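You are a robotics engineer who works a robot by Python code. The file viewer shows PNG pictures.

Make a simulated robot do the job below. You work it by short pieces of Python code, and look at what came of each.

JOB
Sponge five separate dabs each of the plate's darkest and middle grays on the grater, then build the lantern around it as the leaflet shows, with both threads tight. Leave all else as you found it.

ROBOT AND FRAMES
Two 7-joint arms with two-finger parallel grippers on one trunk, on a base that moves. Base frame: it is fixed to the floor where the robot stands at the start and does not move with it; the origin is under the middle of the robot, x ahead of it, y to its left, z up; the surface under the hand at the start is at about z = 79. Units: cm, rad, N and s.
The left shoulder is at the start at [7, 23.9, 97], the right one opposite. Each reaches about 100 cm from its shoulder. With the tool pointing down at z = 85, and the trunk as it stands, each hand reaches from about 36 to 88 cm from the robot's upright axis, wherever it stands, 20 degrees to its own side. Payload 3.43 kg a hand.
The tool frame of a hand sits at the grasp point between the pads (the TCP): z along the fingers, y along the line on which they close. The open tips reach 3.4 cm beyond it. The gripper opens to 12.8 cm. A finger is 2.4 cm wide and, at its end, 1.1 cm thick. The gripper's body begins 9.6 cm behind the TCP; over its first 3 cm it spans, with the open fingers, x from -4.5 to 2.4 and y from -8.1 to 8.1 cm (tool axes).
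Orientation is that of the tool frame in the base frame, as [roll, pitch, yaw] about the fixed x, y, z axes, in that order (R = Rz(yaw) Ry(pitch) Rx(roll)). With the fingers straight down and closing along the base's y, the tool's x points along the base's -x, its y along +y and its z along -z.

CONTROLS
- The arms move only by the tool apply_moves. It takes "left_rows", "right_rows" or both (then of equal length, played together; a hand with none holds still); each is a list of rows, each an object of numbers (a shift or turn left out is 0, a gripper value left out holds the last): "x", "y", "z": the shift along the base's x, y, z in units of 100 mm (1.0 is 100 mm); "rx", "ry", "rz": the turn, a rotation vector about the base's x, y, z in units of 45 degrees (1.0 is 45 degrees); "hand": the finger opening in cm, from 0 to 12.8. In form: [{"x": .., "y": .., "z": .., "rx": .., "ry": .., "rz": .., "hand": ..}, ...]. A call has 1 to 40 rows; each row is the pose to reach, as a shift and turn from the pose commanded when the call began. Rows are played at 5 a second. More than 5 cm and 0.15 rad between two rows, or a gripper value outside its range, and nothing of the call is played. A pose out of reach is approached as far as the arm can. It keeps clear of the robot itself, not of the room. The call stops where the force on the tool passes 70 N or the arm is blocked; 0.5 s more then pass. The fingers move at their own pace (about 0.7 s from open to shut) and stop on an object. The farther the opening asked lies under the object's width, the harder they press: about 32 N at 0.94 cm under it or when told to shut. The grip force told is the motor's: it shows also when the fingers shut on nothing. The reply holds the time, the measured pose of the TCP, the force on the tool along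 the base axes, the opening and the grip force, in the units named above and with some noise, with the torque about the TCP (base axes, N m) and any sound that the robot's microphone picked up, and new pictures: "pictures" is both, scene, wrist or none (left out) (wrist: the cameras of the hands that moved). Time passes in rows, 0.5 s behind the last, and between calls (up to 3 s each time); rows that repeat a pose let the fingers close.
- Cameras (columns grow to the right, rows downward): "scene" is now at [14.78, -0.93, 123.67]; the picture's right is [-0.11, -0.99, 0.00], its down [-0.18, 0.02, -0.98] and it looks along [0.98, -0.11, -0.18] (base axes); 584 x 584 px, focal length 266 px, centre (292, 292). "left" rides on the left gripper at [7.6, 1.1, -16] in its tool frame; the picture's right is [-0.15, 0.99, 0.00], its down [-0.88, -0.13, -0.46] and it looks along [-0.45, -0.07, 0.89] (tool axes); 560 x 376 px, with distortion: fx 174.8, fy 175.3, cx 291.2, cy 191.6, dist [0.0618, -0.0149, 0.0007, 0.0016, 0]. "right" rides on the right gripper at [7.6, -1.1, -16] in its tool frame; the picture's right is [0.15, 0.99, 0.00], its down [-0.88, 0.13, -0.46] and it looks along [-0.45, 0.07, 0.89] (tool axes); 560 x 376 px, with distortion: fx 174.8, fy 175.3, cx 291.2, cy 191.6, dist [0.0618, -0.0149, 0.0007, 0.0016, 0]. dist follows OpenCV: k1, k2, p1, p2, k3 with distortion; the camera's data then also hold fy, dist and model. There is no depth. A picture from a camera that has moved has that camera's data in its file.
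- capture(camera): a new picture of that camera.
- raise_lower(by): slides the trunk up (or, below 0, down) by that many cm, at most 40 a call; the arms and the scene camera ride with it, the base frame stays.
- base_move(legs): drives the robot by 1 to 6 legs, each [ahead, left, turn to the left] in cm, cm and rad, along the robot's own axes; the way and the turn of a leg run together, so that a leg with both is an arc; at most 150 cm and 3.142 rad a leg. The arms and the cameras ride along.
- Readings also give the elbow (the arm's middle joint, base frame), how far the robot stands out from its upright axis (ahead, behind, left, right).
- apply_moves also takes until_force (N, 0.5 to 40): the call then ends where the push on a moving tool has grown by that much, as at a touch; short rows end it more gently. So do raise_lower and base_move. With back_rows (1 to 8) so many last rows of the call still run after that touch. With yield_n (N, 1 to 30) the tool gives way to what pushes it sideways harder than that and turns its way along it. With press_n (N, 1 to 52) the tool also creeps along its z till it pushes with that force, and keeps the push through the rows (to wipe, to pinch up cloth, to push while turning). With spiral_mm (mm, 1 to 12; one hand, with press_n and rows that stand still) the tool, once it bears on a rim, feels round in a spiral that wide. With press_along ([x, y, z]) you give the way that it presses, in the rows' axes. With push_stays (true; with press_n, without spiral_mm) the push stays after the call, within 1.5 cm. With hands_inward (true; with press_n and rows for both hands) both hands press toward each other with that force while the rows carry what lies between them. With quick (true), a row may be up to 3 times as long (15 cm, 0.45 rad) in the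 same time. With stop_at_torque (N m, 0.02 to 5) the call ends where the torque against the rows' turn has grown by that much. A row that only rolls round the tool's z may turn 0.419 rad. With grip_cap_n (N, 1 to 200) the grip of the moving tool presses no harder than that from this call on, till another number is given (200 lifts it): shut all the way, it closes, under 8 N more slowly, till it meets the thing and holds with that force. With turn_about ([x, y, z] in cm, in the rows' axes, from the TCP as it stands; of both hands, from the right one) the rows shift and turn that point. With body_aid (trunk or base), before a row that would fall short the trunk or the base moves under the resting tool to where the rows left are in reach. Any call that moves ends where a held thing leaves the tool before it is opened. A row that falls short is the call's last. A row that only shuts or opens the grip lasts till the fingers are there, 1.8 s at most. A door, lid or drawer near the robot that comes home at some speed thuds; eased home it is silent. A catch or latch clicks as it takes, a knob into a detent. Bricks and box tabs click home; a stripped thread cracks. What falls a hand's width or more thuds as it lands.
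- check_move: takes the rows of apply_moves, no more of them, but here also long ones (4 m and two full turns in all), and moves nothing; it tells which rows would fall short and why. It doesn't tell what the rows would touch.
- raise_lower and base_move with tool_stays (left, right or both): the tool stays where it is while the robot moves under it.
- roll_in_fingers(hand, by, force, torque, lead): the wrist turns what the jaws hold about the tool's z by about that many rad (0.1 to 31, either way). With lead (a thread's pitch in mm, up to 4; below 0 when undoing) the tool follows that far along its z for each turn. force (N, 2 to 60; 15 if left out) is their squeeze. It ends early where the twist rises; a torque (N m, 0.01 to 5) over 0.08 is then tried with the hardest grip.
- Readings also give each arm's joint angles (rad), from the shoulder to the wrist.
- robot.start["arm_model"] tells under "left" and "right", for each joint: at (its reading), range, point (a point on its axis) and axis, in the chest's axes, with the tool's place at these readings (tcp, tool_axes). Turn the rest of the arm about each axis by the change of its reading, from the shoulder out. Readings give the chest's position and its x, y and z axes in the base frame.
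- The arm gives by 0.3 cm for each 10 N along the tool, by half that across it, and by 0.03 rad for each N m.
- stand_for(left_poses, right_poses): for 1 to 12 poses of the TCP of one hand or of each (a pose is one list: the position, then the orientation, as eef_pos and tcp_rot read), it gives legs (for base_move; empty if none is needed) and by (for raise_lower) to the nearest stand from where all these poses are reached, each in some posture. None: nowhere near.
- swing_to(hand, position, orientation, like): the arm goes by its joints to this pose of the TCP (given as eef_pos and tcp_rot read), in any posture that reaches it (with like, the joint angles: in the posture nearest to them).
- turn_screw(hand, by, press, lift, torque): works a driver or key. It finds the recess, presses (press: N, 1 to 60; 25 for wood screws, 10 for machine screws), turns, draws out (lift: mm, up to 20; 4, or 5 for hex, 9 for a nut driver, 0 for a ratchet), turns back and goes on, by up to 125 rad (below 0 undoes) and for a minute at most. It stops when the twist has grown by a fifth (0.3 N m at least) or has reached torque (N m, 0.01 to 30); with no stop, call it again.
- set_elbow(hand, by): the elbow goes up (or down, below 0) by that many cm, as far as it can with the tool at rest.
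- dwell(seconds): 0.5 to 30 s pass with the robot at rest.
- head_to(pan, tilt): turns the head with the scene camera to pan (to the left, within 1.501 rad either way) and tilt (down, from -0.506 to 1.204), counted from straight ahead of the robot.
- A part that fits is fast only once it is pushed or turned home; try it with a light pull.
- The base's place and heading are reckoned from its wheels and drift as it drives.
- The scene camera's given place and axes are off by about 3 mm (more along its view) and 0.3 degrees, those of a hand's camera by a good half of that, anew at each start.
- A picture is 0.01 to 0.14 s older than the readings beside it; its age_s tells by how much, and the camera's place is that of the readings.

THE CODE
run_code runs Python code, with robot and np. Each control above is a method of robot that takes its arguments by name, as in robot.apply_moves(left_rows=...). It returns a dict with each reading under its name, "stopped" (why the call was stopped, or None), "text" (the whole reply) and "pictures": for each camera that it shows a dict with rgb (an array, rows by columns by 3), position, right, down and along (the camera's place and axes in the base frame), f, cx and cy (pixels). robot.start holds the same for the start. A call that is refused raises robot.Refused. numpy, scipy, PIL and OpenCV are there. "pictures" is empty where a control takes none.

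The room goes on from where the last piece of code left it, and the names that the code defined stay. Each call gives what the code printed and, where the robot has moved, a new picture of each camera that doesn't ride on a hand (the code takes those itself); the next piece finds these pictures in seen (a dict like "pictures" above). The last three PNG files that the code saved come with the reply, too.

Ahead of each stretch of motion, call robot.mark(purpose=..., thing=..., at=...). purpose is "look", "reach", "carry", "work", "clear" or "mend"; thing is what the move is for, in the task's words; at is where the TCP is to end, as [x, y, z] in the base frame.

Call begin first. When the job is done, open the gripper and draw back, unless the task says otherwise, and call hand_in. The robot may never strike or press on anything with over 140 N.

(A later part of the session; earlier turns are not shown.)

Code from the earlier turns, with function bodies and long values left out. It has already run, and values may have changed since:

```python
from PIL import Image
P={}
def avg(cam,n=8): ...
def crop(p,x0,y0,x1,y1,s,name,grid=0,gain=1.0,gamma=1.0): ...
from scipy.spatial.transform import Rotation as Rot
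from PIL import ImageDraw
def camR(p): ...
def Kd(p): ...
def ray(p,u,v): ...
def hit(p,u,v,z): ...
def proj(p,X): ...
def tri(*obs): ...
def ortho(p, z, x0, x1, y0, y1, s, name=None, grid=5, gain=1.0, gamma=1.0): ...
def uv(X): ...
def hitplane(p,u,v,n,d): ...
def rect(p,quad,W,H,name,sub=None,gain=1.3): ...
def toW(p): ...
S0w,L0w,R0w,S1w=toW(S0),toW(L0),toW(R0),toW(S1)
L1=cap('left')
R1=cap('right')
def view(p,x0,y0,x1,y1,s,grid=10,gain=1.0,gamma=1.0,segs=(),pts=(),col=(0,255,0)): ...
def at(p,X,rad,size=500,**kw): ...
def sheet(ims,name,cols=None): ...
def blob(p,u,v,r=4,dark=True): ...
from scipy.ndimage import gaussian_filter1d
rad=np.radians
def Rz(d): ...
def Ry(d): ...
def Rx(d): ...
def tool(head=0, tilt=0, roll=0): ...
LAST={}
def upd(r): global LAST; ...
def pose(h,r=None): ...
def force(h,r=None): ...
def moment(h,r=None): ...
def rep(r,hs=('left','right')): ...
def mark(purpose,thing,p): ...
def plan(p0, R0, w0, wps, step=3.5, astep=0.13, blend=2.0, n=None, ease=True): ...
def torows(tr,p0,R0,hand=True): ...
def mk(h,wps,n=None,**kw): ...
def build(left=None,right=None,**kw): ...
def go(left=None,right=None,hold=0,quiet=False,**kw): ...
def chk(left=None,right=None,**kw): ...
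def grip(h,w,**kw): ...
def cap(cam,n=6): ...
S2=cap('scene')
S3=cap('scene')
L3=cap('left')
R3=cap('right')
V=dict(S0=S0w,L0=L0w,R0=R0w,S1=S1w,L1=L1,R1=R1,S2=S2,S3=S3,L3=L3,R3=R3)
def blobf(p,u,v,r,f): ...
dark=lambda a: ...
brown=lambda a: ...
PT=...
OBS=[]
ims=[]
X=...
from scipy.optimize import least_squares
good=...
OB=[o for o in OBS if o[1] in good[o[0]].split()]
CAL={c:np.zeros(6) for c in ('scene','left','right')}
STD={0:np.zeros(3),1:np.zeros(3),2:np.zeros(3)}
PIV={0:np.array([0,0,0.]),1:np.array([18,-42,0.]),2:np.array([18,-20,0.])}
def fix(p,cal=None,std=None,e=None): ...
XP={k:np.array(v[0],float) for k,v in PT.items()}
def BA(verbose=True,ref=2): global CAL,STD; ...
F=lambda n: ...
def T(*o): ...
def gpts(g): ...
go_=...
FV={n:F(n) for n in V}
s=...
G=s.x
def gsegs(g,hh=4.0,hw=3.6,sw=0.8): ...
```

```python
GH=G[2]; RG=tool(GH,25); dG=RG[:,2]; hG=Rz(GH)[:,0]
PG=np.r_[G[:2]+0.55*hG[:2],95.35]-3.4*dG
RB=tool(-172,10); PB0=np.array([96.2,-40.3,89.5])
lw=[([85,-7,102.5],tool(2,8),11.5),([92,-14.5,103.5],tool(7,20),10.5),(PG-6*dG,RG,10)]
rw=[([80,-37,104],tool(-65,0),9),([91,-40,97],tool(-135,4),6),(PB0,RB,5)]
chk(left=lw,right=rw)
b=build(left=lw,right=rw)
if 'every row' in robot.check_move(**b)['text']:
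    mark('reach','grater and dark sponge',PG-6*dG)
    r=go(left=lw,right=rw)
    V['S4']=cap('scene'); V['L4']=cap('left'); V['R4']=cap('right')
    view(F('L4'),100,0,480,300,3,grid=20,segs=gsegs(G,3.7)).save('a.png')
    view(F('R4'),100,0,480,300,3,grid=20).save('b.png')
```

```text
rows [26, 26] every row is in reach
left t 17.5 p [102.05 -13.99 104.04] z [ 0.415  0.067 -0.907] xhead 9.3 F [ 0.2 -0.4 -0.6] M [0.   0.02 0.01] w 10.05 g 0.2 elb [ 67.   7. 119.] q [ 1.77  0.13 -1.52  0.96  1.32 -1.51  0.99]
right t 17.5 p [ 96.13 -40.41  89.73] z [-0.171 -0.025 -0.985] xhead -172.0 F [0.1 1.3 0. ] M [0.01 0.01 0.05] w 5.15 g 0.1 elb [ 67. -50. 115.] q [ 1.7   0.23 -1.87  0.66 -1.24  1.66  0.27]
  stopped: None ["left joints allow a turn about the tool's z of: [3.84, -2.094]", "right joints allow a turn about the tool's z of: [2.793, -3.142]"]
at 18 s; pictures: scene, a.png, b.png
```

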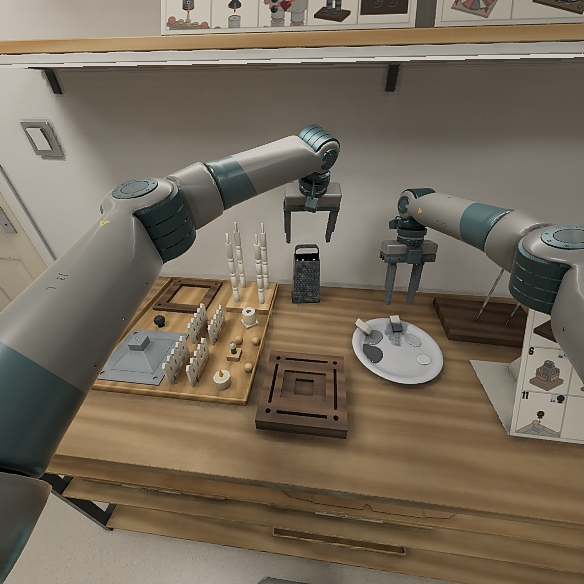

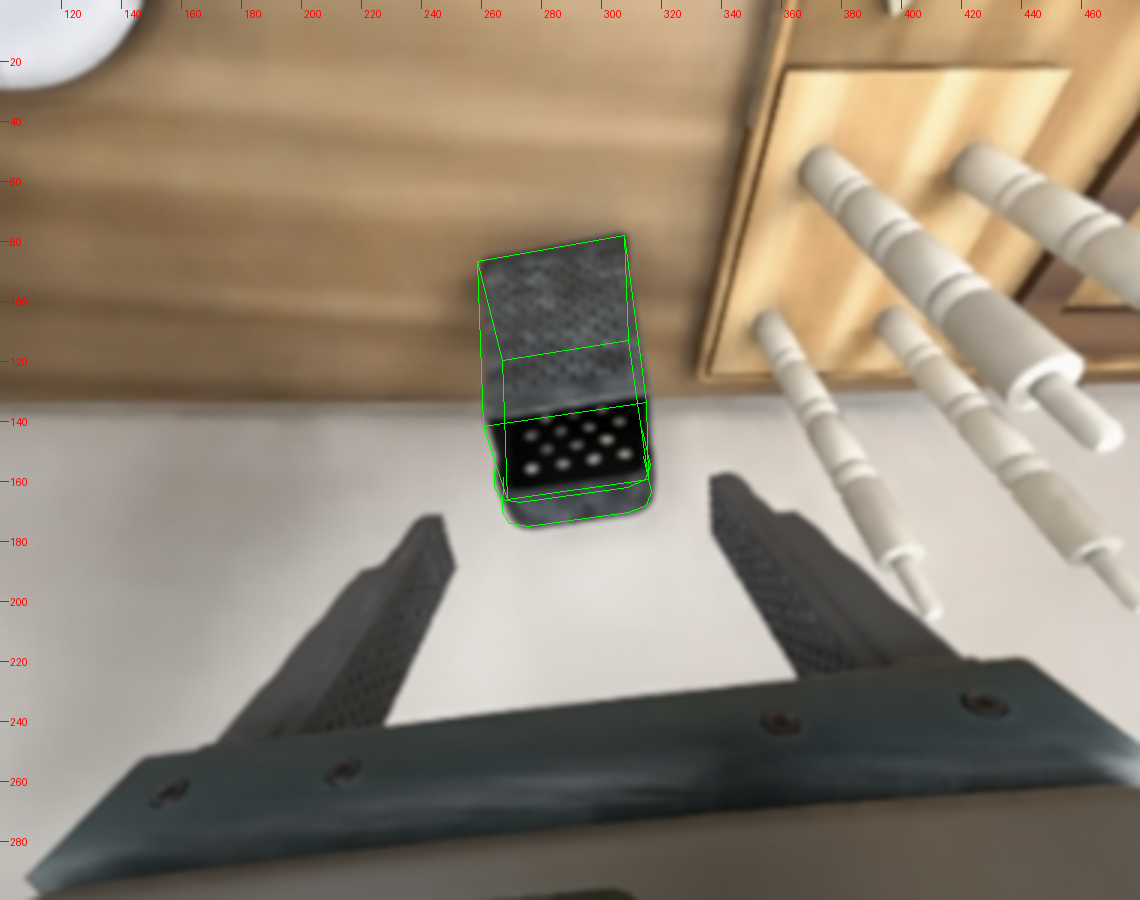

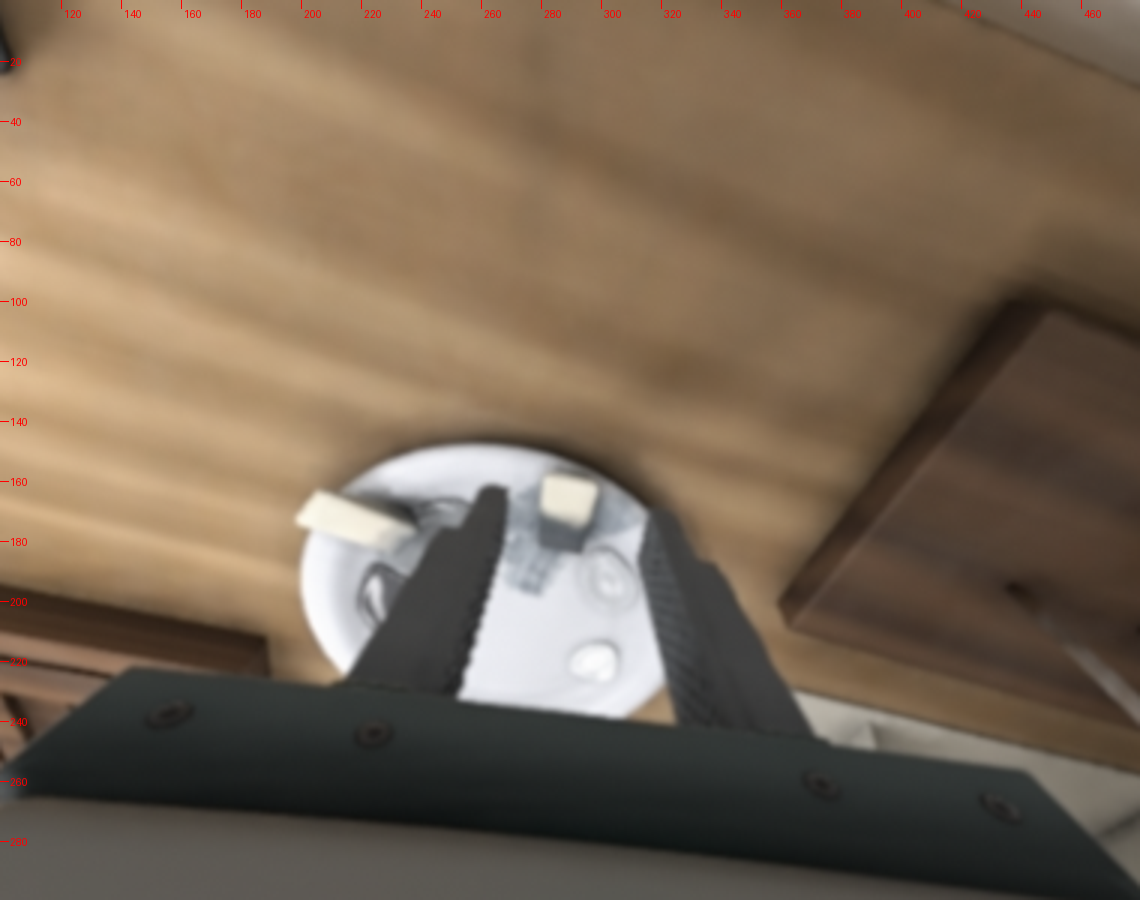

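```python
print('post NR tip',T(('S3',256.3,234.0),('L4',469,146.5)))
print('post FR tip',T(('S3',262.5,223.2),('L4',411,204)))
def hsegs(p,R,w):
    S=[]
    for s in (-1,1):
        y0,y1=s*w/2,s*(w/2+1.1)
        S.append([p+R@np.array(a) for a in [(1.2,y0,-6),(1.2,y0,3.4),(-1.2,y0,3.4),(-1.2,y0,-6)]])
        S.append([p+R@np.array(a) for a in [(1.2,y0,3.4),(1.2,y1,3.4),(-1.2,y1,3.4),(-1.2,y0,3.4)]])
    return S
Bt=[[95.36,-39.14,81.94],[95.63,-41.72,82.2],[90.99,-42.29,80.49],[90.76,-39.88,80.29],[95.36,-39.14,81.94]]
At=[[89.88,-28.53,82.78],[92.11,-29.73,82.88],[89.96,-33.75,80.76],[87.75,-32.4,80.68],[89.88,-28.53,82.78]]
view(F('R4'),190,135,340,225,9,segs=[Bt,At]+hsegs(*pose('right'),LAST['right_width'])).save('a.png')
sheet([view(F('L4'),210,130,380,220,5,segs=hsegs(*pose('left'),LAST['left_width'])),at(F('S4'),pose('left')[0]+[-3,0,6],16,450,segs=hsegs(*pose('left'),LAST['left_width'])),at(F('S4'),pose('right')[0],9,450,segs=hsegs(*pose('right'),LAST['right_width']))],'b.png',2)
mark('reach','grater',PG)
r=go(left=[(PG,RG,9.0)],step=2.0)
r=grip('left',5.5)
```

```text
post NR tip (array([ 96.99,  -0.61, 104.87]), [[0.2, 0.4], [1.1, 1.0]])
post FR tip (array([104.63,  -0.63, 104.95]), [[0.0, 0.1], [0.2, 0.4]])
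left t 19.1 p [104.47 -13.62  98.37] z [ 0.42   0.071 -0.905] xhead 9.3 F [ 0.1  0.2 -0.4] M [-0.02  0.01 -0.01] w 9.01 g 0.1 elb [ 68.   6. 116.] q [ 1.69  0.11 -1.53  0.87  1.27 -1.42  0.94]
  stopped: None ["left joints allow a turn about the tool's z of: [3.84, -2.094]"]
left t 19.6 p [104.44 -13.63  98.37] z [ 0.42   0.071 -0.905] xhead 9.2 F [-0.3 -0.   1. ] M [-0.04 -0.01 -0.03] w 7.31 g 32.0 elb [ 67.   6. 116.] q [ 1.69  0.11 -1.53  0.88  1.27 -1.42  0.94]
  stopped: None ["left joints allow a turn about the tool's z of: [3.84, -2.094]"]
at 20 s; pictures: scene, a.png, b.png
```

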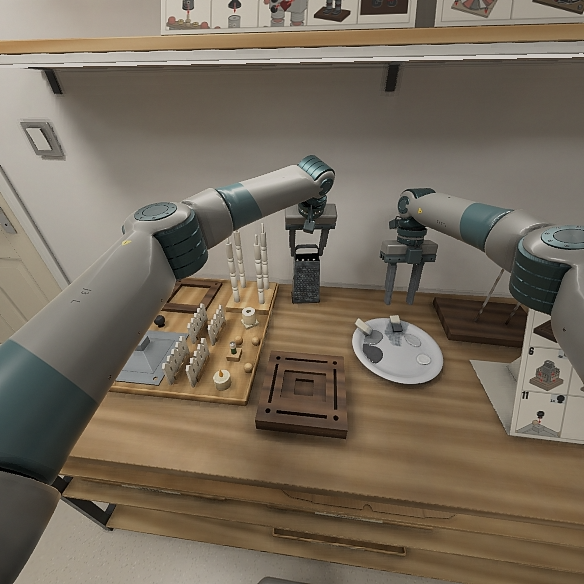

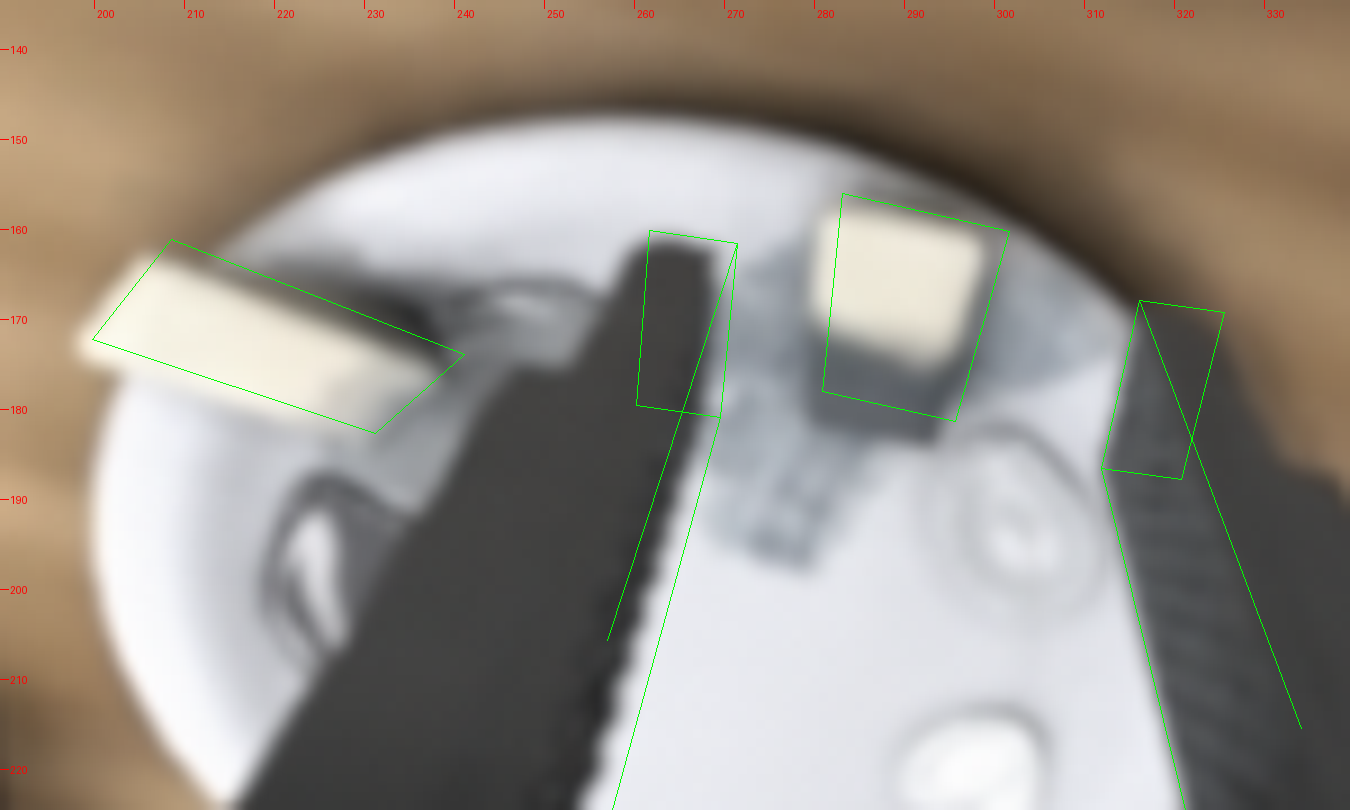

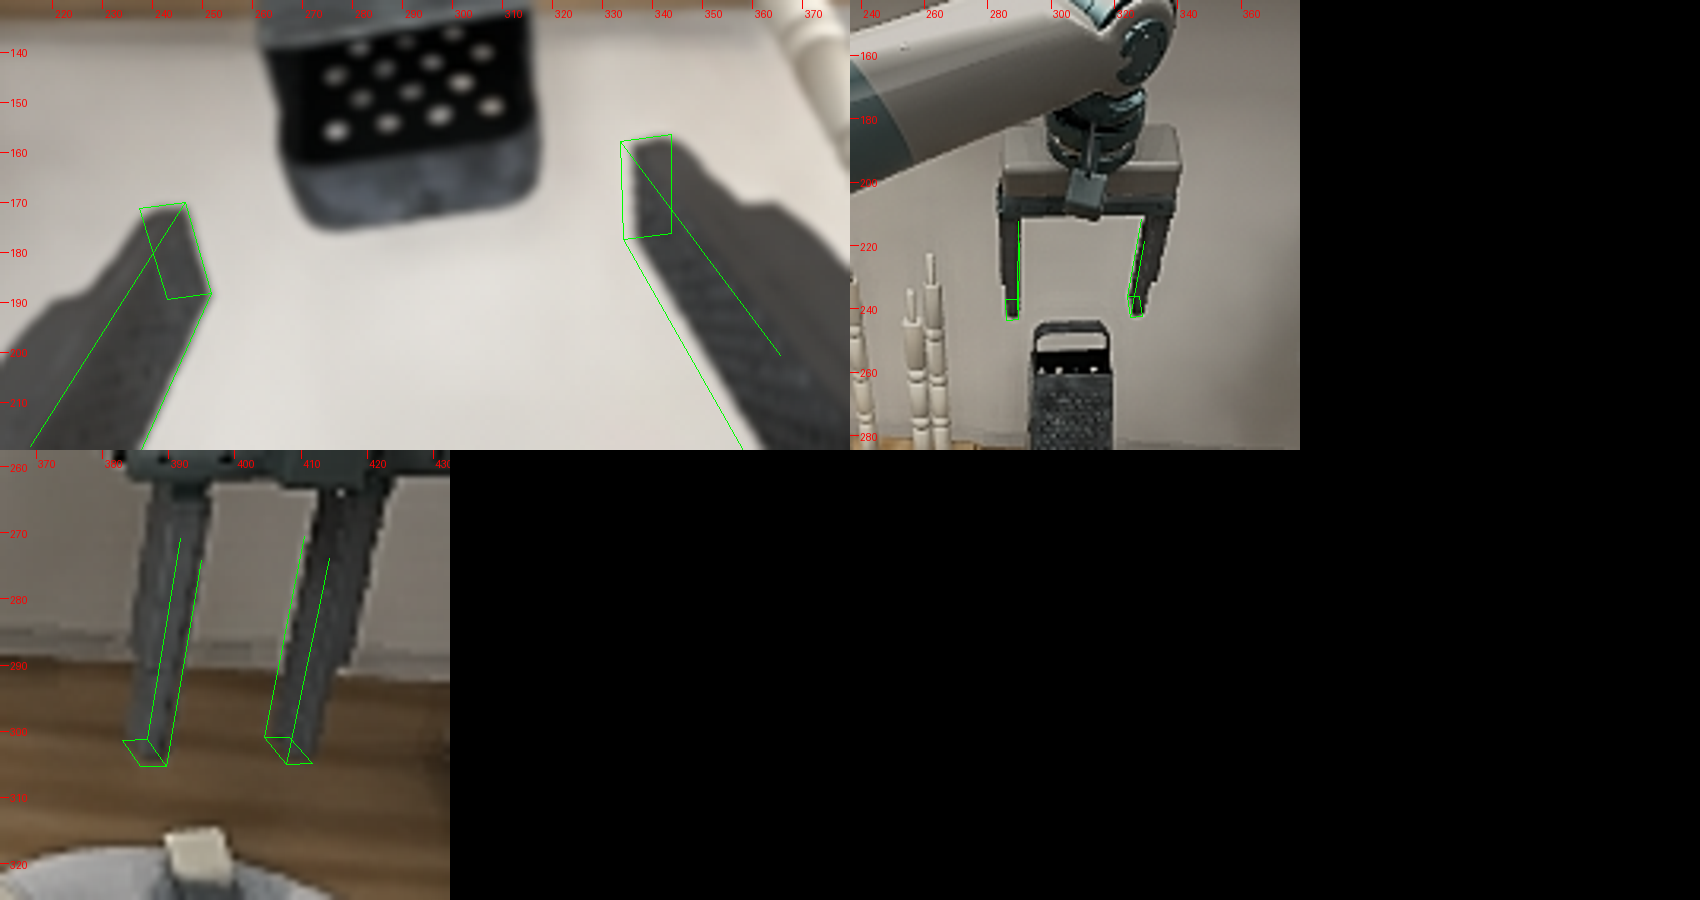

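```python
pL,RL=pose('left')
gc0=np.array([G[0],G[1],G[3]])
G_in=RL.T@(gc0-pL); GR_in=RL.T@Rz(G[2])     # grater foot centre and axes in the tool frame
def gpose(c,yaw):
    R=Rz(yaw)@GR_in.T; return np.array(c,float)-R@G_in,R
GY=-125; GP=np.array([87.3,-16.3,G[3]])
lw=[gpose(gc0+[-0.5,0,2.2],G[2]),gpose([99,-15.5,81.8],-25),gpose([92,-16.3,81.8],-80),gpose(GP+[0,0,2.0],GY),gpose(GP+[0,0,0.5],GY)]
chk(left=lw)
mark('carry','grater',gpose(GP,GY)[0])
r=go(left=lw,blend=1.0)
r=go(left=[gpose(GP-[0,0,0.5],GY)],step=0.15,ease=False,until_force=5)
V['S5']=cap('scene')
pL,RL=pose('left'); c=pL+RL@G_in; print(c)
g=G.copy(); g[:2]=c[:2]; g[2]=GY
at(F('S5'),GP+[0,0,10],16,900,gain=1.4,segs=gsegs(g,3.7)).save('a.png')
```

```text
rows [22] every row is in reach
left t 24.6 p [ 87.87 -15.43  98.9 ] z [-0.238 -0.35  -0.906] xhead -125.1 F [-0.7  0.6 -0.5] M [ 0.01 -0.03  0.04] w 7.31 g 32.0 elb [ 67.  13. 112.] q [ 1.59  0.28 -1.28  1.06  1.87 -1.74 -1.32]
  stopped: None ["left joints allow a turn about the tool's z of: [1.571, -4.712]"]
left t 26.4 p [ 87.98 -15.39  98.38] z [-0.245 -0.354 -0.903] xhead -124.9 F [-0.1 -0.5  0. ] M [-0.05 -0.01  0.  ] w 7.31 g 31.9 elb [ 67.  13. 112.] q [ 1.58  0.27 -1.28  1.05  1.87 -1.74 -1.33]
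  stopped: stopped in row 7 (left hand): the force on the tool changed by as much as was asked; the commanded pose now lies on the row's line, as far along as the tool got ["left joints allow a turn about the tool's z of: [1.571, -4.712]", "stopped in row 7 (left hand): the force on the tool changed by as much as was asked; the commanded pose now lies on the row's line, as far along as the tool got"]
[ 87.325 -16.275  79.078]
at 26 s; pictures: scene, a.png
```

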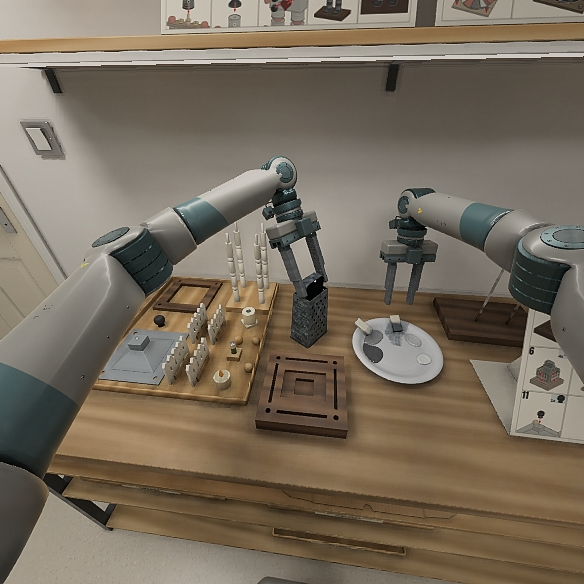

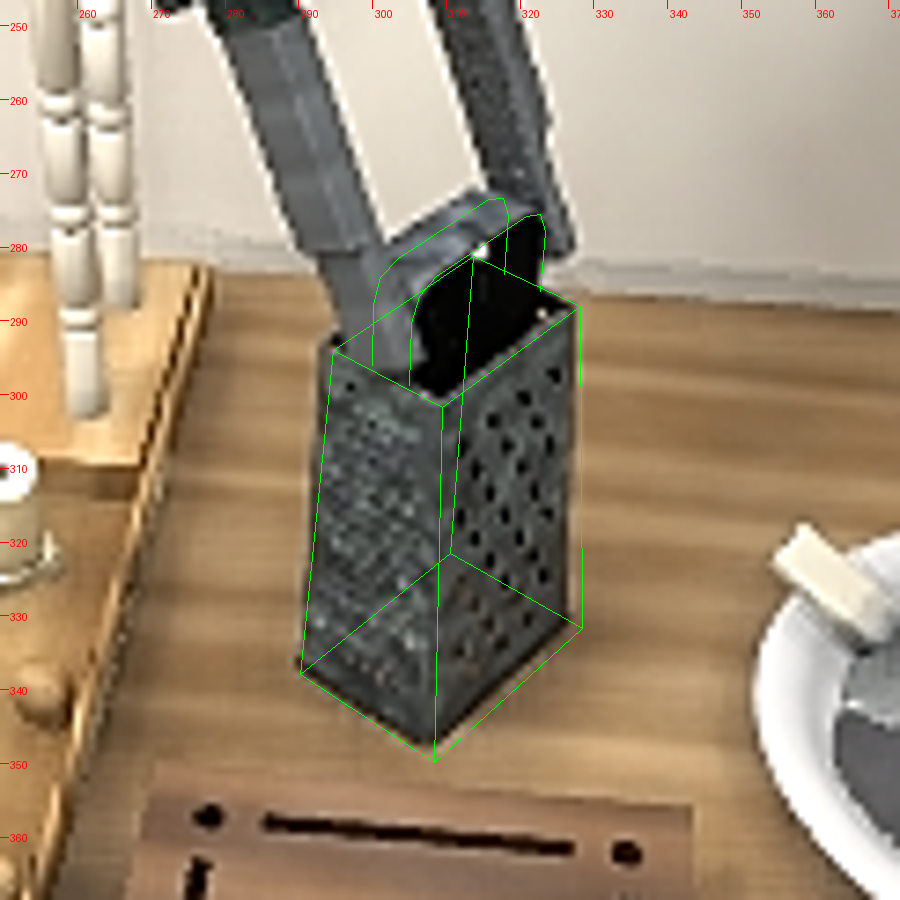

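```python
MOUNT={}
for h in ('left','right'):
    ps=[];Rs=[]
    for n,p in V.items():
        if p['cam']==h and h+'_pose' in p:
            t,R=p[h+'_pose']; ps.append(R.T@(p['position']-t)); Rs.append(R.T@camR(p))
    for p in [robot.start['pictures'][h]] if h in robot.start['pictures'] else [toW(P[h])]:
        t,R=pose(h,robot.start); ps.append(R.T@(p['position']-t)); Rs.append(R.T@camR(p))
    print(h,np.array(ps),np.degrees((Rot.from_matrix(Rs)*Rot.from_matrix(Rs).mean().inv()).as_rotvec()))
    MOUNT[h]=(np.mean(ps,0),Rot.from_matrix(Rs).mean().as_matrix())
ims=[]
for n,h in (('L3','left'),('L4','left'),('R3','right'),('R4','right')):
    p=F(n); t,R=p[h+'_pose']; w=p[h+'_w']
    for s in (-1,1): ims.append(at(p,t+R@[0,s*(w/2+.3),3.2],2.4,450,gamma=0.7))
sheet(ims,'a.png',4)
sheet([at(F('R4'),[93.3,-40.7,81],3.5,700),at(F('R4'),[90,-31,81.7],4,700)],'b.png')
```

```text
left [[  7.436   1.173 -16.097]
 [  7.63    1.151 -15.881]
 [ 16.099  12.203 -15.901]] [[-0.043  0.063  4.   ]
 [ 0.009 -0.089  3.962]
 [ 0.034  0.026 -7.981]]
right [[  7.491  -1.26  -16.193]
 [  7.595  -1.162 -15.926]
 [  5.449   8.048 -16.004]] [[-0.024  0.048  3.951]
 [ 0.025  0.015  4.009]
 [-0.002 -0.063 -7.98 ]]
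at 26 s; pictures: a.png, b.png
```

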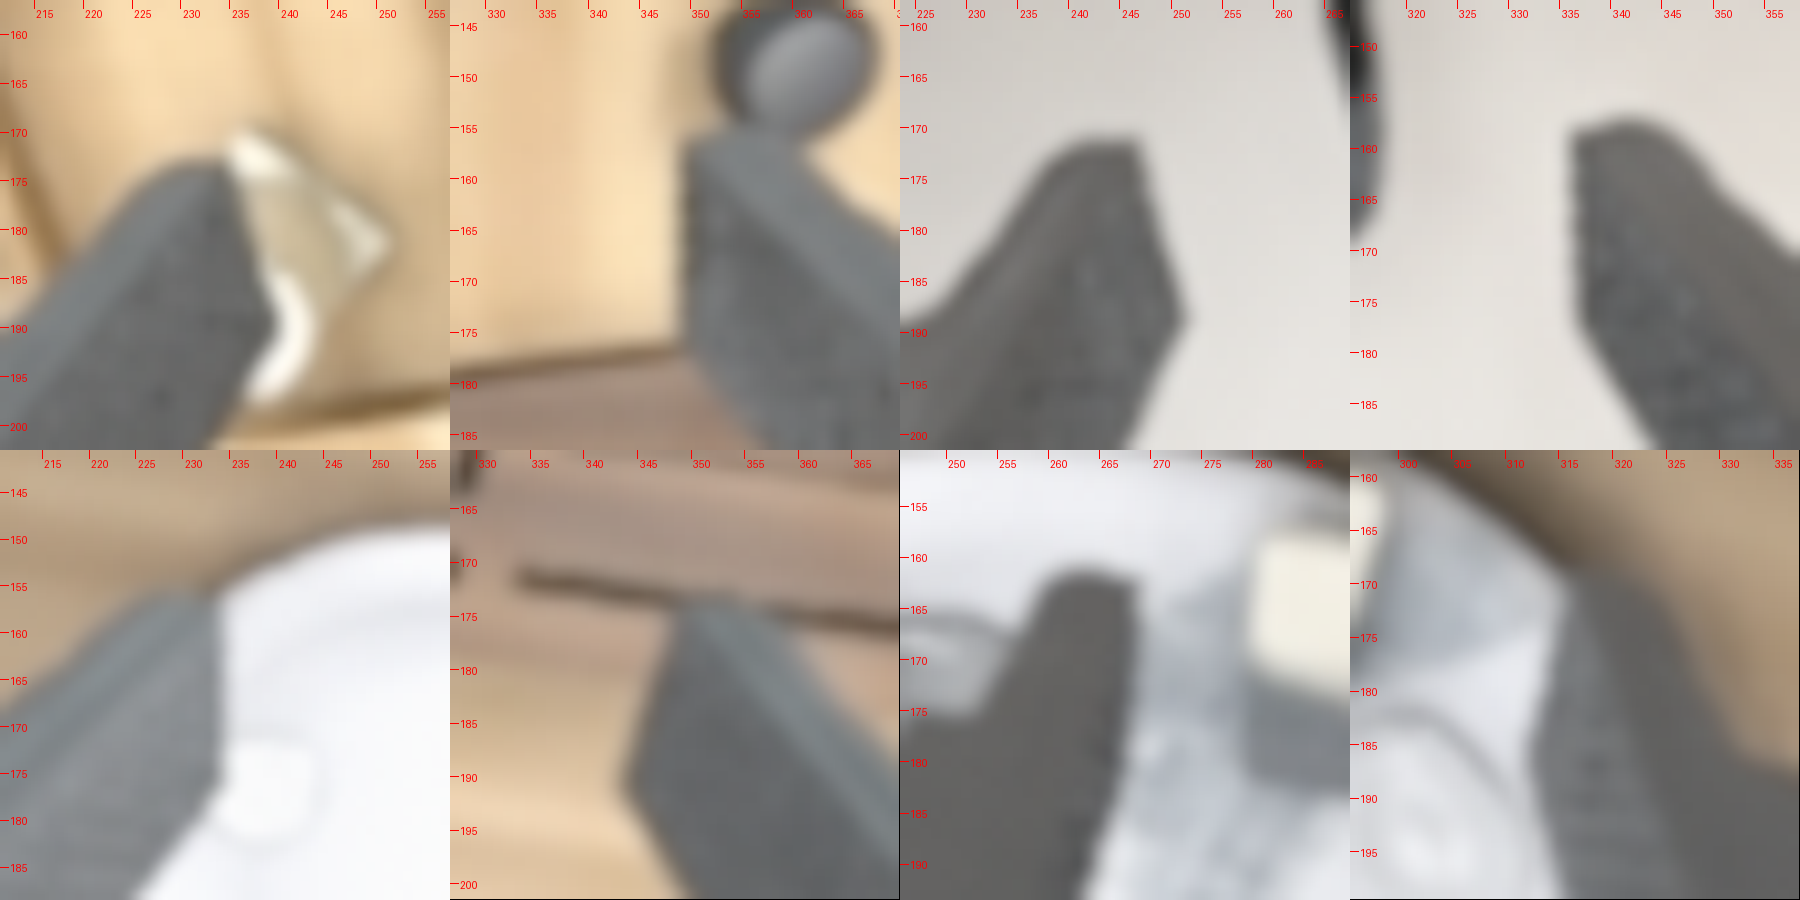

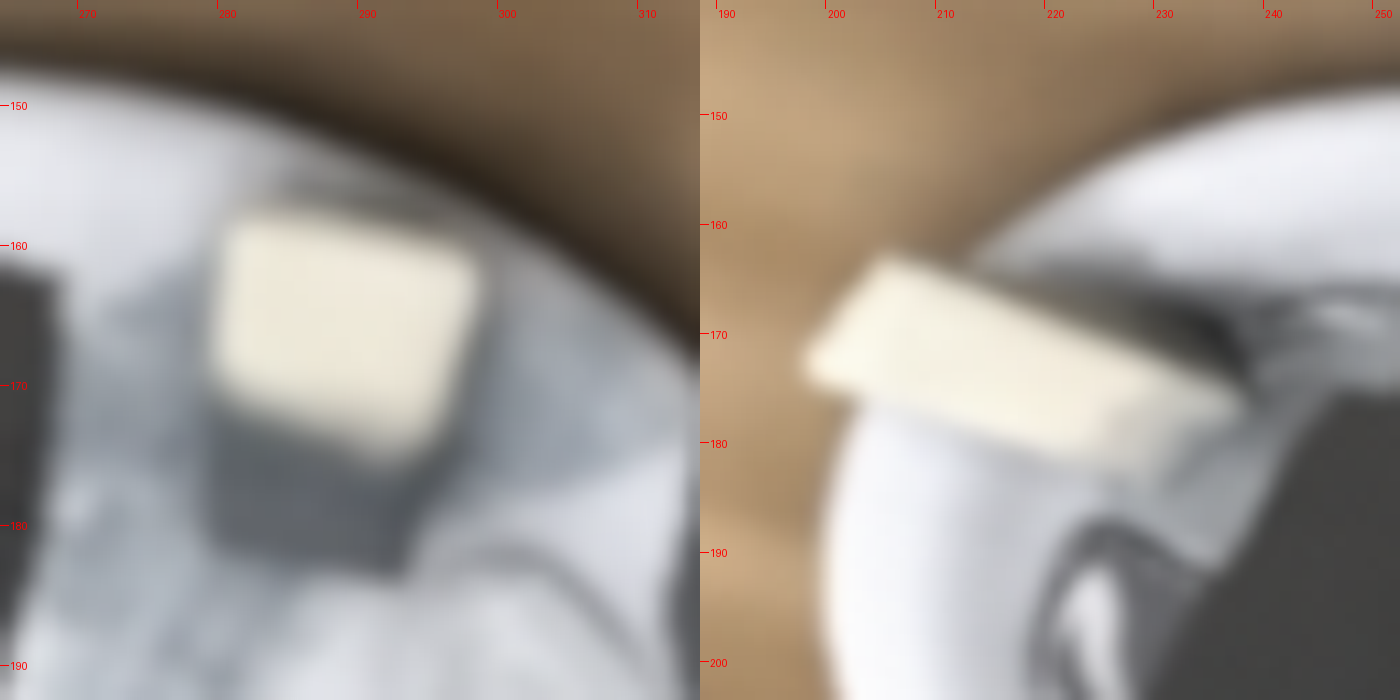

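```python
for h in ('left','right'):
    ps=[];Rs=[]
    for p,(t,R) in [(V[h[0].upper()+'4'],V[h[0].upper()+'4'][h+'_pose']),(toW(robot.start['pictures'][h]),pose(h,robot.start))]:
        ps.append(R.T@(p['position']-t)); Rs.append(R.T@camR(p))
    print(np.array(ps)); 
    MOUNT[h]=(np.array([7.6,1.13 if h=='left' else -1.13,-15.97]),Rot.from_matrix(Rs).mean().as_matrix())
def toolof(raw):
    raw=raw.get('raw',raw); m,Rm=MOUNT[raw['cam']]; R=camR(raw)@Rm.T; return raw['position']-R@m,R
FOB=[('L3',12.8,-1,1,234.7,172.7),('L3',12.8,-1,-1,240.3,189.8),('L3',12.8,1,1,349.2,156.2),('L3',12.8,1,-1,348.7,177),
('L4',10.05,-1,1,247,170.8),('L4',10.05,-1,-1,251.8,188.8),('L4',10.05,1,1,335.8,158.2),('L4',10.05,1,-1,336.4,177.2),
('R3',12.8,-1,1,233.8,156),('R3',12.8,-1,-1,234.2,177),('R3',12.8,1,1,348.6,173.3),('R3',12.8,1,-1,343.2,190.6),
('R4',5.15,-1,1,268.7,162),('R4',5.15,1,1,316.2,168.6),('R4',5.15,1,-1,311.8,187)]
def add(k,*o):
    for n,u,v in o: OB.append((k,n,u,v))
    XP[k]=T(*[x[1:] for x in OB if x[0]==k])[0]
add('BtL',('S1',219.4,326.9),('L1',165.2,216.4),('R1',329.6,233.1),('S3',389.4,315.6),('L3',73.5,228),('R3',258.1,224.5),('R4',280.6,157.2))
add('BtR',('S1',228.4,324.6),('L1',154.2,219.6),('R1',321.7,233.1),('S3',398.2,315),('L3',62.5,231.6),('R3',249.2,224.5),('R4',299.1,161.2))
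add('AtN',('S1',173,342.7),('S3',354.3,322.9),('R3',295.6,215),('R4',197.3,173.3))
add('AtF',('S1',179.5,336.4),('S3',358.2,317.7),('R3',290.5,221),('R4',205.3,162.2))
for k,(u,v) in zip(('bFR','bFL','bNL','bNR'),[(None,None)]*4):
    for n in ('S4','S5'):
        q=proj(F(n),XP[k]); OB.append((k,n,*blobf(V[n],*q,4,dark)))
FING=np.array([0.1,3.4,1.2])
def BA(verbose=True,ref=2):
    global CAL,STD,FING,EE
    ks=sorted({o[0] for o in OB}); cams=list(CAL); sts=[s for s in STD if s!=ref]; vs=sorted({o[1] for o in OB})
    x0=np.r_[np.concatenate([CAL[c] for c in cams]),np.concatenate([STD[s] for s in sts]),np.zeros(6*len(vs)),np.concatenate([XP[k] for k in ks]),FING]
    def un(x):
        cal={c:x[6*i:6*i+6] for i,c in enumerate(cams)}; j=18
        std={s:x[j+3*i:j+3*i+3] for i,s in enumerate(sts)}; std[ref]=np.zeros(3); j+=3*len(sts)
        e={v:x[j+6*i:j+6*i+6] for i,v in enumerate(vs)}; j+=6*len(vs)
        return cal,std,e,{k:x[j+3*i:j+3*i+3] for i,k in enumerate(ks)}
    byv={v:[o for o in OB if o[1]==v] for v in vs}
    z3={s:np.zeros(3) for s in STD}
    def res(x,det=False):
        cal,std,e,X=un(x); out=[]; D=[]; fg=x[-3:]
        for v in vs:
            d=proj(fix(V[v],cal,std,e[v]),np.array([X[o[0]] for o in byv[v]]))-np.array([o[2:4] for o in byv[v]]); out.append(d.ravel()/0.3); D.append((v,d))
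            out.append(e[v]/np.r_[[.04]*3,[.001]*3])
        for n in sorted({o[0] for o in FOB}):
            t,R=toolof(V[n]); oo=[o for o in FOB if o[0]==n]
            d=proj(fix(V[n],cal,z3),np.array([t+R@[o[3]*fg[2],o[2]*(o[1]/2+fg[0]),fg[1]] for o in oo]))-np.array([o[4:6] for o in oo]); out.append(d.ravel()/0.4); D.append(('f'+n,d))
        if det: return D
        out.append((fg-[0,3.4,1.2])/[.2,.1,.05])
        for c in cams: out.append(cal[c]/(np.r_[.3,.3,.5,[rad(.3)]*3]*(1 if c=='scene' else .6)))
        for s in sts: out.append(std[s]/[1,1,.02])
        return np.concatenate(out)
    s=least_squares(res,x0,loss='soft_l1',x_scale='jac',max_nfev=25)
    CAL,STD,EE,X=un(s.x); XP.update(X); FING=s.x[-3:]
    sd=np.sqrt(np.diag(np.linalg.inv(s.jac.T@s.jac)))
    for i,c in enumerate(cams): print(c,CAL[c][:3],np.degrees(CAL[c][3:]),'sd',sd[6*i:6*i+3],np.degrees(sd[6*i+3:6*i+6]))
    print(STD,FING)
    if verbose:
        print({v:round(float(np.sqrt((d**2).mean())),2) for v,d in res(s.x,True)})
        for k in ks: print(k,XP[k])
BA()
from scipy.ndimage import map_coordinates
def edgepts(p,pts,nrm,f,L=0.8):
    # strongest fall of f along nrm near each 3D point; returns pixels
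    g=f(p['rgb'].astype(float)); out=[]
    for X,n in zip(pts,nrm):
        q=proj(p,X+np.outer(np.linspace(-L,L,41),n)); h,w=g.shape
        if q.min()<1 or q[:,0].max()>w-2 or q[:,1].max()>h-2: continue
        v=map_coordinates(g,[q[:,1],q[:,0]],order=1); d=gaussian_filter1d(v,1.5,order=1); i=np.argmin(d)
        if 2<i<38: out.append((q[i],v[:5].mean(),v[-5:].mean()))
    return out
an=np.linspace(0,2*np.pi,72,endpoint=False); N=np.c_[np.cos(an),np.sin(an),0*an]
E={}
for n in ('S1','S3','L1','R1','R3','R4','L3'):
    e=edgepts(F(n),np.array([83.9,-39.6,80.9])+11.1*N,N,lambda a:a[...,2],1.2)
    E[n]=np.array([q for q,a,b in e if a>140 and a-b>70])
def rr(x): return np.concatenate([[np.linalg.norm(hit(FV[n],*q,x[2])[:2]-x[:2])-x[3] for q in E[n]] for n in E])
FV={n:F(n) for n in V}
s=least_squares(rr,[83.9,-39.6,80.9,11.1],loss='cauchy',f_scale=0.08); print('plate',s.x,np.median(np.abs(s.fun)),{n:len(E[n]) for n in E})
print('B tipL',T(('S1',222.9,341.8),('S3',393.4,330.6),('R4',279,181.8)), 'R',T(('S1',232.4,339.3),('S3',402.2,330.1),('R4',293.7,184.2)))
print('A tip near',T(('S1',190.7,352.6),('S3',368,335),('R4',229,184)),'far',T(('S1',197.2,345.8),('S3',372,329.7),('R4',238.8,176.2)))
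```

```text
[[  7.63    1.151 -15.881]
 [  7.533   0.96  -15.903]]
[[  7.595  -1.162 -15.926]
 [  7.533  -1.265 -15.994]]
scene [-0.615 -0.195  0.358] [ 0.122 -0.106  0.171] sd [0.119 0.165 0.114] [0.134 0.097 0.091]
left [-0.125 -0.079  0.145] [-0.231 -0.048 -0.101] sd [0.044 0.072 0.126] [0.166 0.094 0.085]
right [-0.012 -0.069  0.387] [ 0.046 -0.024 -0.017] sd [0.038 0.064 0.128] [0.114 0.081 0.084]
{0: array([-0.078,  0.39 , -0.001]), 1: array([-0.017,  0.155,  0.   ]), 2: array([0., 0., 0.])} [0.126 3.349 1.173]
{'L0': 0.11, 'L1': 0.1, 'L3': 0.15, 'R0': 0.15, 'R1': 0.14, 'R3': 0.14, 'R4': 0.08, 'S0': 0.07, 'S1': 0.2, 'S2': 0.04, 'S3': 0.11, 'S4': 0.05, 'S5': 0.03, 'fL3': 0.5, 'fL4': 0.23, 'fR3': 0.42, 'fR4': 0.1}
AtF [ 91.961 -29.567  82.927]
AtN [ 89.746 -28.424  82.81 ]
BtL [ 95.174 -38.983  81.956]
BtR [ 95.457 -41.514  82.247]
bFL [75.152 -9.177 82.668]
bFR [ 75.241 -22.757  82.668]
bNL [61.568 -9.262 82.633]
bNR [ 61.663 -22.843  82.623]
fNL [93.474 32.074 80.956]
fNR [93.312 18.542 80.903]
rFL [81.34  32.904 80.075]
rFR [81.413 19.306 79.987]
rNL [67.738 32.71  80.256]
rNR [67.859 19.222 80.079]
plate [ 84.165 -38.956  80.68   11.317] 0.050305568617597274 {'S1': 61, 'S3': 59, 'L1': 58, 'R1': 57, 'R3': 51, 'R4': 31, 'L3': 36}
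B tipL (array([ 90.32, -39.73,  80.58]), [[-0.1, 0.2], [0.6, -0.1], [-0.7, -0.4]]) R (array([ 90.65, -42.12,  80.71]), [[-0.1, 0.1], [0.4, -0.1], [-0.5, -0.3]])
A tip near (array([ 87.59, -32.27,  80.75]), [[-0.2, 0.4], [0.2, -0.3], [-0.0, -0.0]]) far (array([ 89.67, -33.62,  80.92]), [[-0.2, 0.4], [0.4, -0.3], [-0.2, -0.2]])
at 26 s; pictures: none, as the robot has not moved
```

```python
def wedge(tail,tip,t0=0.45,t1=1.25,w=2.5):
    # tail,tip: centres of the top face's end edges -> frame (tip-face centre, axes: thick, width, axis)
    tail=np.array(tail,float);tip=np.array(tip,float); d=tip-tail; L=np.linalg.norm(d); d/=L
    y=np.cross([0,0,1],d); y/=np.linalg.norm(y); up=np.cross(d,y)
    c1=tip-up*t1/2; c0=tail-up*t0/2; a=(c1-c0)/np.linalg.norm(c1-c0)
    return c1,np.c_[np.cross(y,a),y,a]
def wsegs(c,R,L=5.05,t0=0.45,t1=1.25,w=2.5):
    f=lambda z,t:[c+R@[sx*t/2,sy*w/2,z] for sx,sy in ((1,1),(1,-1),(-1,-1),(-1,1),(1,1))]
    a,b=f(0,t1),f(-L,t0); return [a,b]+[[a[i],b[i]] for i in range(4)]
SB=wedge((XP['BtL']+XP['BtR'])/2,[90.48,-40.92,80.65]); SA=wedge((XP['AtN']+XP['AtF'])/2,[88.63,-32.95,80.83])
print(SB,SA)
RB=tool(-172.5,10); EB=np.array([94.42,-40.37,81.1]); PB=EB-3.35*RB[:,2]
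mark('reach','dark sponge',PB)
r=go(right=[(PB-1.2*RB[:,2],RB,4.0)],step=2.0)
r=go(right=[(PB,RB)],step=0.4,until_force=3)
V['R6']=cap('right'); V['S6']=cap('scene')
sg=wsegs(*SB)+wsegs(*SA)
sheet([at(F('R6'),EB,4.5,700,segs=sg,gamma=0.8),at(F('S6'),EB,6,700,segs=sg)],'a.png')
```

```text
(array([ 90.656, -40.896,  80.051]), array([[ 0.356,  0.138, -0.924],
       [ 0.049, -0.99 , -0.128],
       [-0.933,  0.   , -0.359]])) (array([ 88.756, -32.727,  80.26 ]), array([[ 0.236,  0.872, -0.429],
       [ 0.42 , -0.49 , -0.764],
       [-0.876,  0.   , -0.482]]))
right t 28.2 p [ 95.22 -40.21  85.58] z [-0.174 -0.025 -0.984] xhead -172.4 F [ 0.1  0.1 -0.4] M [0. 0. 0.] w 3.95 g 0.1 elb [ 67. -52. 113.] q [ 1.65  0.26 -1.88  0.75 -1.25  1.6   0.32]
  stopped: None ["right joints allow a turn about the tool's z of: [2.793, -3.316]"]
right t 30.0 p [ 94.89 -40.41  84.43] z [-0.168 -0.024 -0.986] xhead -172.6 F [0.3 1.1 0.6] M [-0.04 -0.05  0.04] w 3.95 g 0.1 elb [ 67. -52. 112.] q [ 1.64  0.28 -1.88  0.79 -1.26  1.57  0.34]
  stopped: None ["right joints allow a turn about the tool's z of: [2.793, -3.316]"]
at 30 s; pictures: scene, a.png
```

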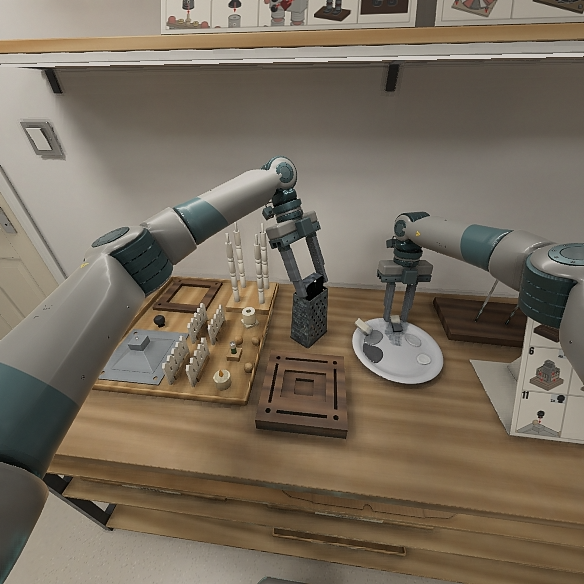

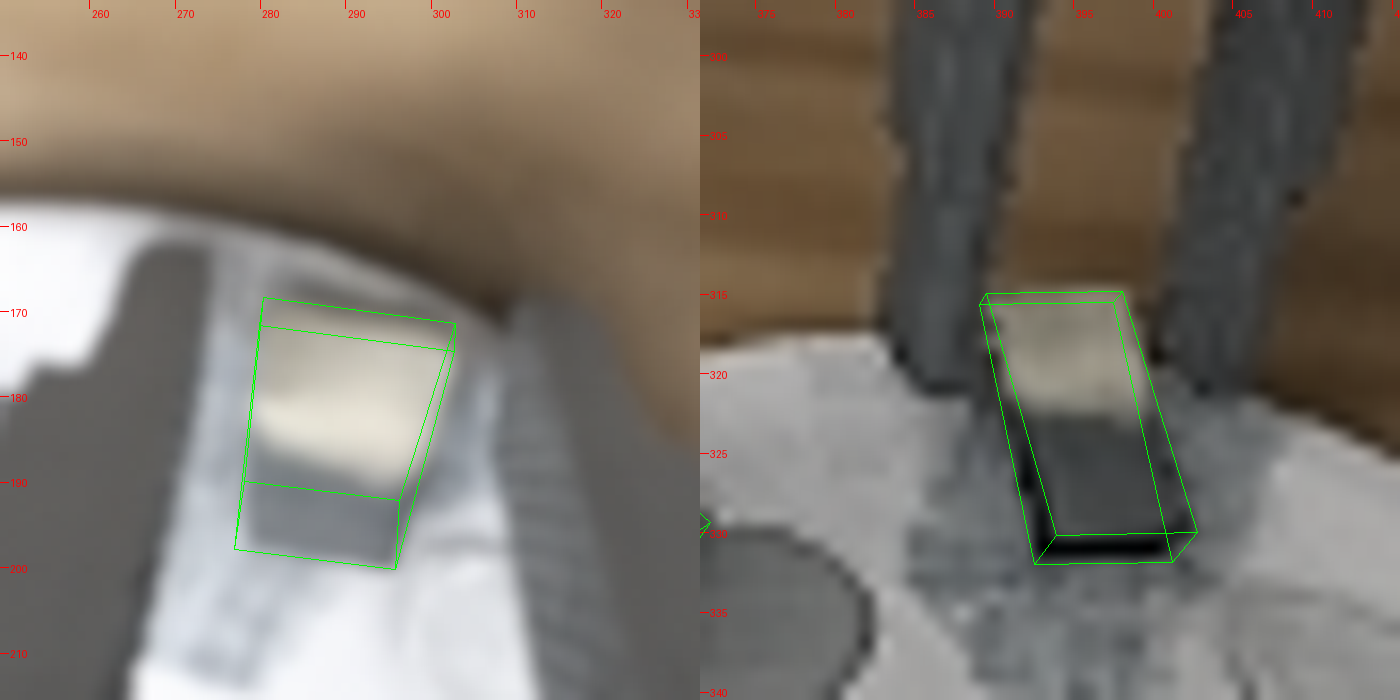

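```python
r=grip('right',0.0,grip_cap_n=16)
pR,RR_=pose('right'); PBg=(pR.copy(),RR_.copy())
S_in=RR_.T@(SB[0]-pR); S_in[1]=0
a=RR_.T@SB[1][:,2]; a[1]=0; a/=np.linalg.norm(a); PHI=np.degrees(np.arctan2(-a[0],a[2])); print(S_in,PHI)
def spose(tip,R): return np.array(tip,float)-R@S_in,R
def dabR(n,psi):
    # sponge axis = -n ; psi: roll about the axis from the upright-tool pose
    hd=np.degrees(np.arctan2(-n[1],-n[0])); el=np.degrees(np.arcsin(n[2]))
    R=tool(hd,90-PHI-el,0); return Rot.from_rotvec(-np.array(n)*rad(psi)).as_matrix()@R
# grater as it stands
def gfit(obs,g0):
    s=least_squares(lambda x:np.concatenate([proj(F(v),gpts(np.r_[x[:3],g0[3:]])[k])-[a,b] for v,k,a,b in obs]),g0[:3]); print('rms',np.sqrt((s.fun**2).mean())); return np.r_[s.x,g0[3:]]
FV={n:F(n) for n in V}
s=least_squares(lambda g:np.concatenate([proj(FV[v],gpts(g)[k])-[a,b] for v,k,a,b in go_]),G); G0=s.x; print(G0)
g=G0.copy(); g[:3]=[87.3,-16.3,GY]
G1=gfit([('S5','FRb',289.5,336.6),('S5','BRb',307.7,348),('S5','BLb',327,331),('S5','BRt',308.4,301),('S5','BLt',327.8,287.8),('S5','FRt',293.2,293)],g); print(G1)
def face(g,side,a,z):
    # side 'B' broad (+x), 'R' narrow (-y); a: offset along the face, z: height over the foot
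    cx,cy,yaw,z0,Hh,wb,db,wt,dt=g; f=z/Hh
    if side=='B': p=[(db+(dt-db)*f)/2,a,z]; n=np.array([1,0,(db-dt)/2/Hh])
    else: p=[a,-(wb+(wt-wb)*f)/2,z]; n=np.array([0,-1,(wb-wt)/2/Hh])
    return np.array([cx,cy,z0])+Rz(yaw)@p, Rz(yaw)@n/np.linalg.norm(n)
DIP=np.array([82.3,-33.1,79.5]); RD=tool(12,PHI,180)
X,n=face(G1,'B',0,8)
for psi in (0,20,30,45,-30,-45):
    R=dabR(n,psi); print(psi,R[:,2],np.degrees(Rot.from_matrix(R@RD.T).magnitude()))
```

```text
right t 31.9 p [ 94.85 -40.42  84.42] z [-0.174 -0.023 -0.985] xhead -172.4 F [ 0.4 -0.1  0.7] M [0.01 0.02 0.01] w 0.13 g 21.0 elb [ 67. -52. 112.] q [ 1.64  0.28 -1.88  0.78 -1.26  1.58  0.34]
  stopped: None ["right joints allow a turn about the tool's z of: [2.793, -3.316]"]
[-3.387  0.     5.04 ] 58.86561016842384
[105.22  -13.419   9.32   79.09   15.336   9.136   6.53    7.543   4.656]
rms 0.41843354310434877
[  87.573  -15.921 -125.764   79.09    15.336    9.136    6.53     7.543    4.656]
0 [ 0.271  0.376 -0.886] 149.57279646568009
20 [ 0.035  0.55  -0.834] 163.8523103966745
30 [-0.072  0.632 -0.771] 171.0957076194713
45 [-0.211  0.743 -0.636] 177.987118431458
-30 [ 0.622  0.132 -0.771] 129.1503210729013
-45 [ 0.771  0.035 -0.636] 119.6754834886295
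at 32 s; pictures: scene
```

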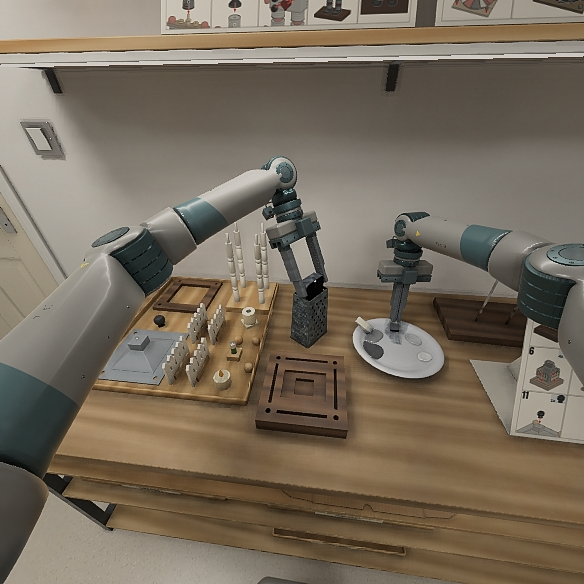

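```python
V['R7']=cap('right'); V['S7']=cap('scene')
sheet([at(F('R6'),EB,9,650,gamma=0.8),at(F('R7'),EB,9,650,gamma=0.8),at(F('S6'),[87,-39,81],14,650),at(F('S7'),[87,-39,81],14,650)],'a.png',2)
print(r['text'])
```

```text
clock: 31.9
left_eef_pos: [89.25, 3.39, 98.37]
left_tcp_rot: [3.14, 0.443, 1.172]
left_wrist_force: [0.8, -0.5, 0.0]
left_mean force: [-0.2, -0.2, -0.13]
left_moment: [-0.07, -0.04, -0.02]
left_width: 7.31
left_grip_force: 31.7
left_joint angles: [1.58, 0.274, -1.279, 1.054, 1.868, -1.737, -1.326]
left_elbow: [62.79, 26.76, 112.09]
right_eef_pos: [101.21, -19.66, 84.42]
right_tcp_rot: [-3.141, 0.176, 0.344]
right_wrist_force: [0.4, 0.0, 0.7]
right_mean force: [-0.06, 0.05, 0.21]
right_moment: [0.01, 0.02, 0.01]
right_width: 0.13
right_grip_force: 21.0
right_joint angles: [1.639, 0.281, -1.88, 0.78, -1.258, 1.576, 0.335]
right_elbow: [76.85, -36.92, 112.44]
right joints allow a turn about the tool's z of: [2.793, -3.316]
trunk travel left (down, up): [-58.7, 35.3]
robot x, y, heading: [21.97, -15.2, 0.214]
stands out: [89.5, 29.9, 41.0, 41.0]
chest position: [22.43, -15.23, 110.69]
chest axes: [[0.9774, 0.2112, -0.0054], [-0.2112, 0.9775, 0.0002], [0.0054, 0.0009, 1.0]]
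head pan, tilt: [0.119, 0.621]
at 36 s; pictures: a.png
```

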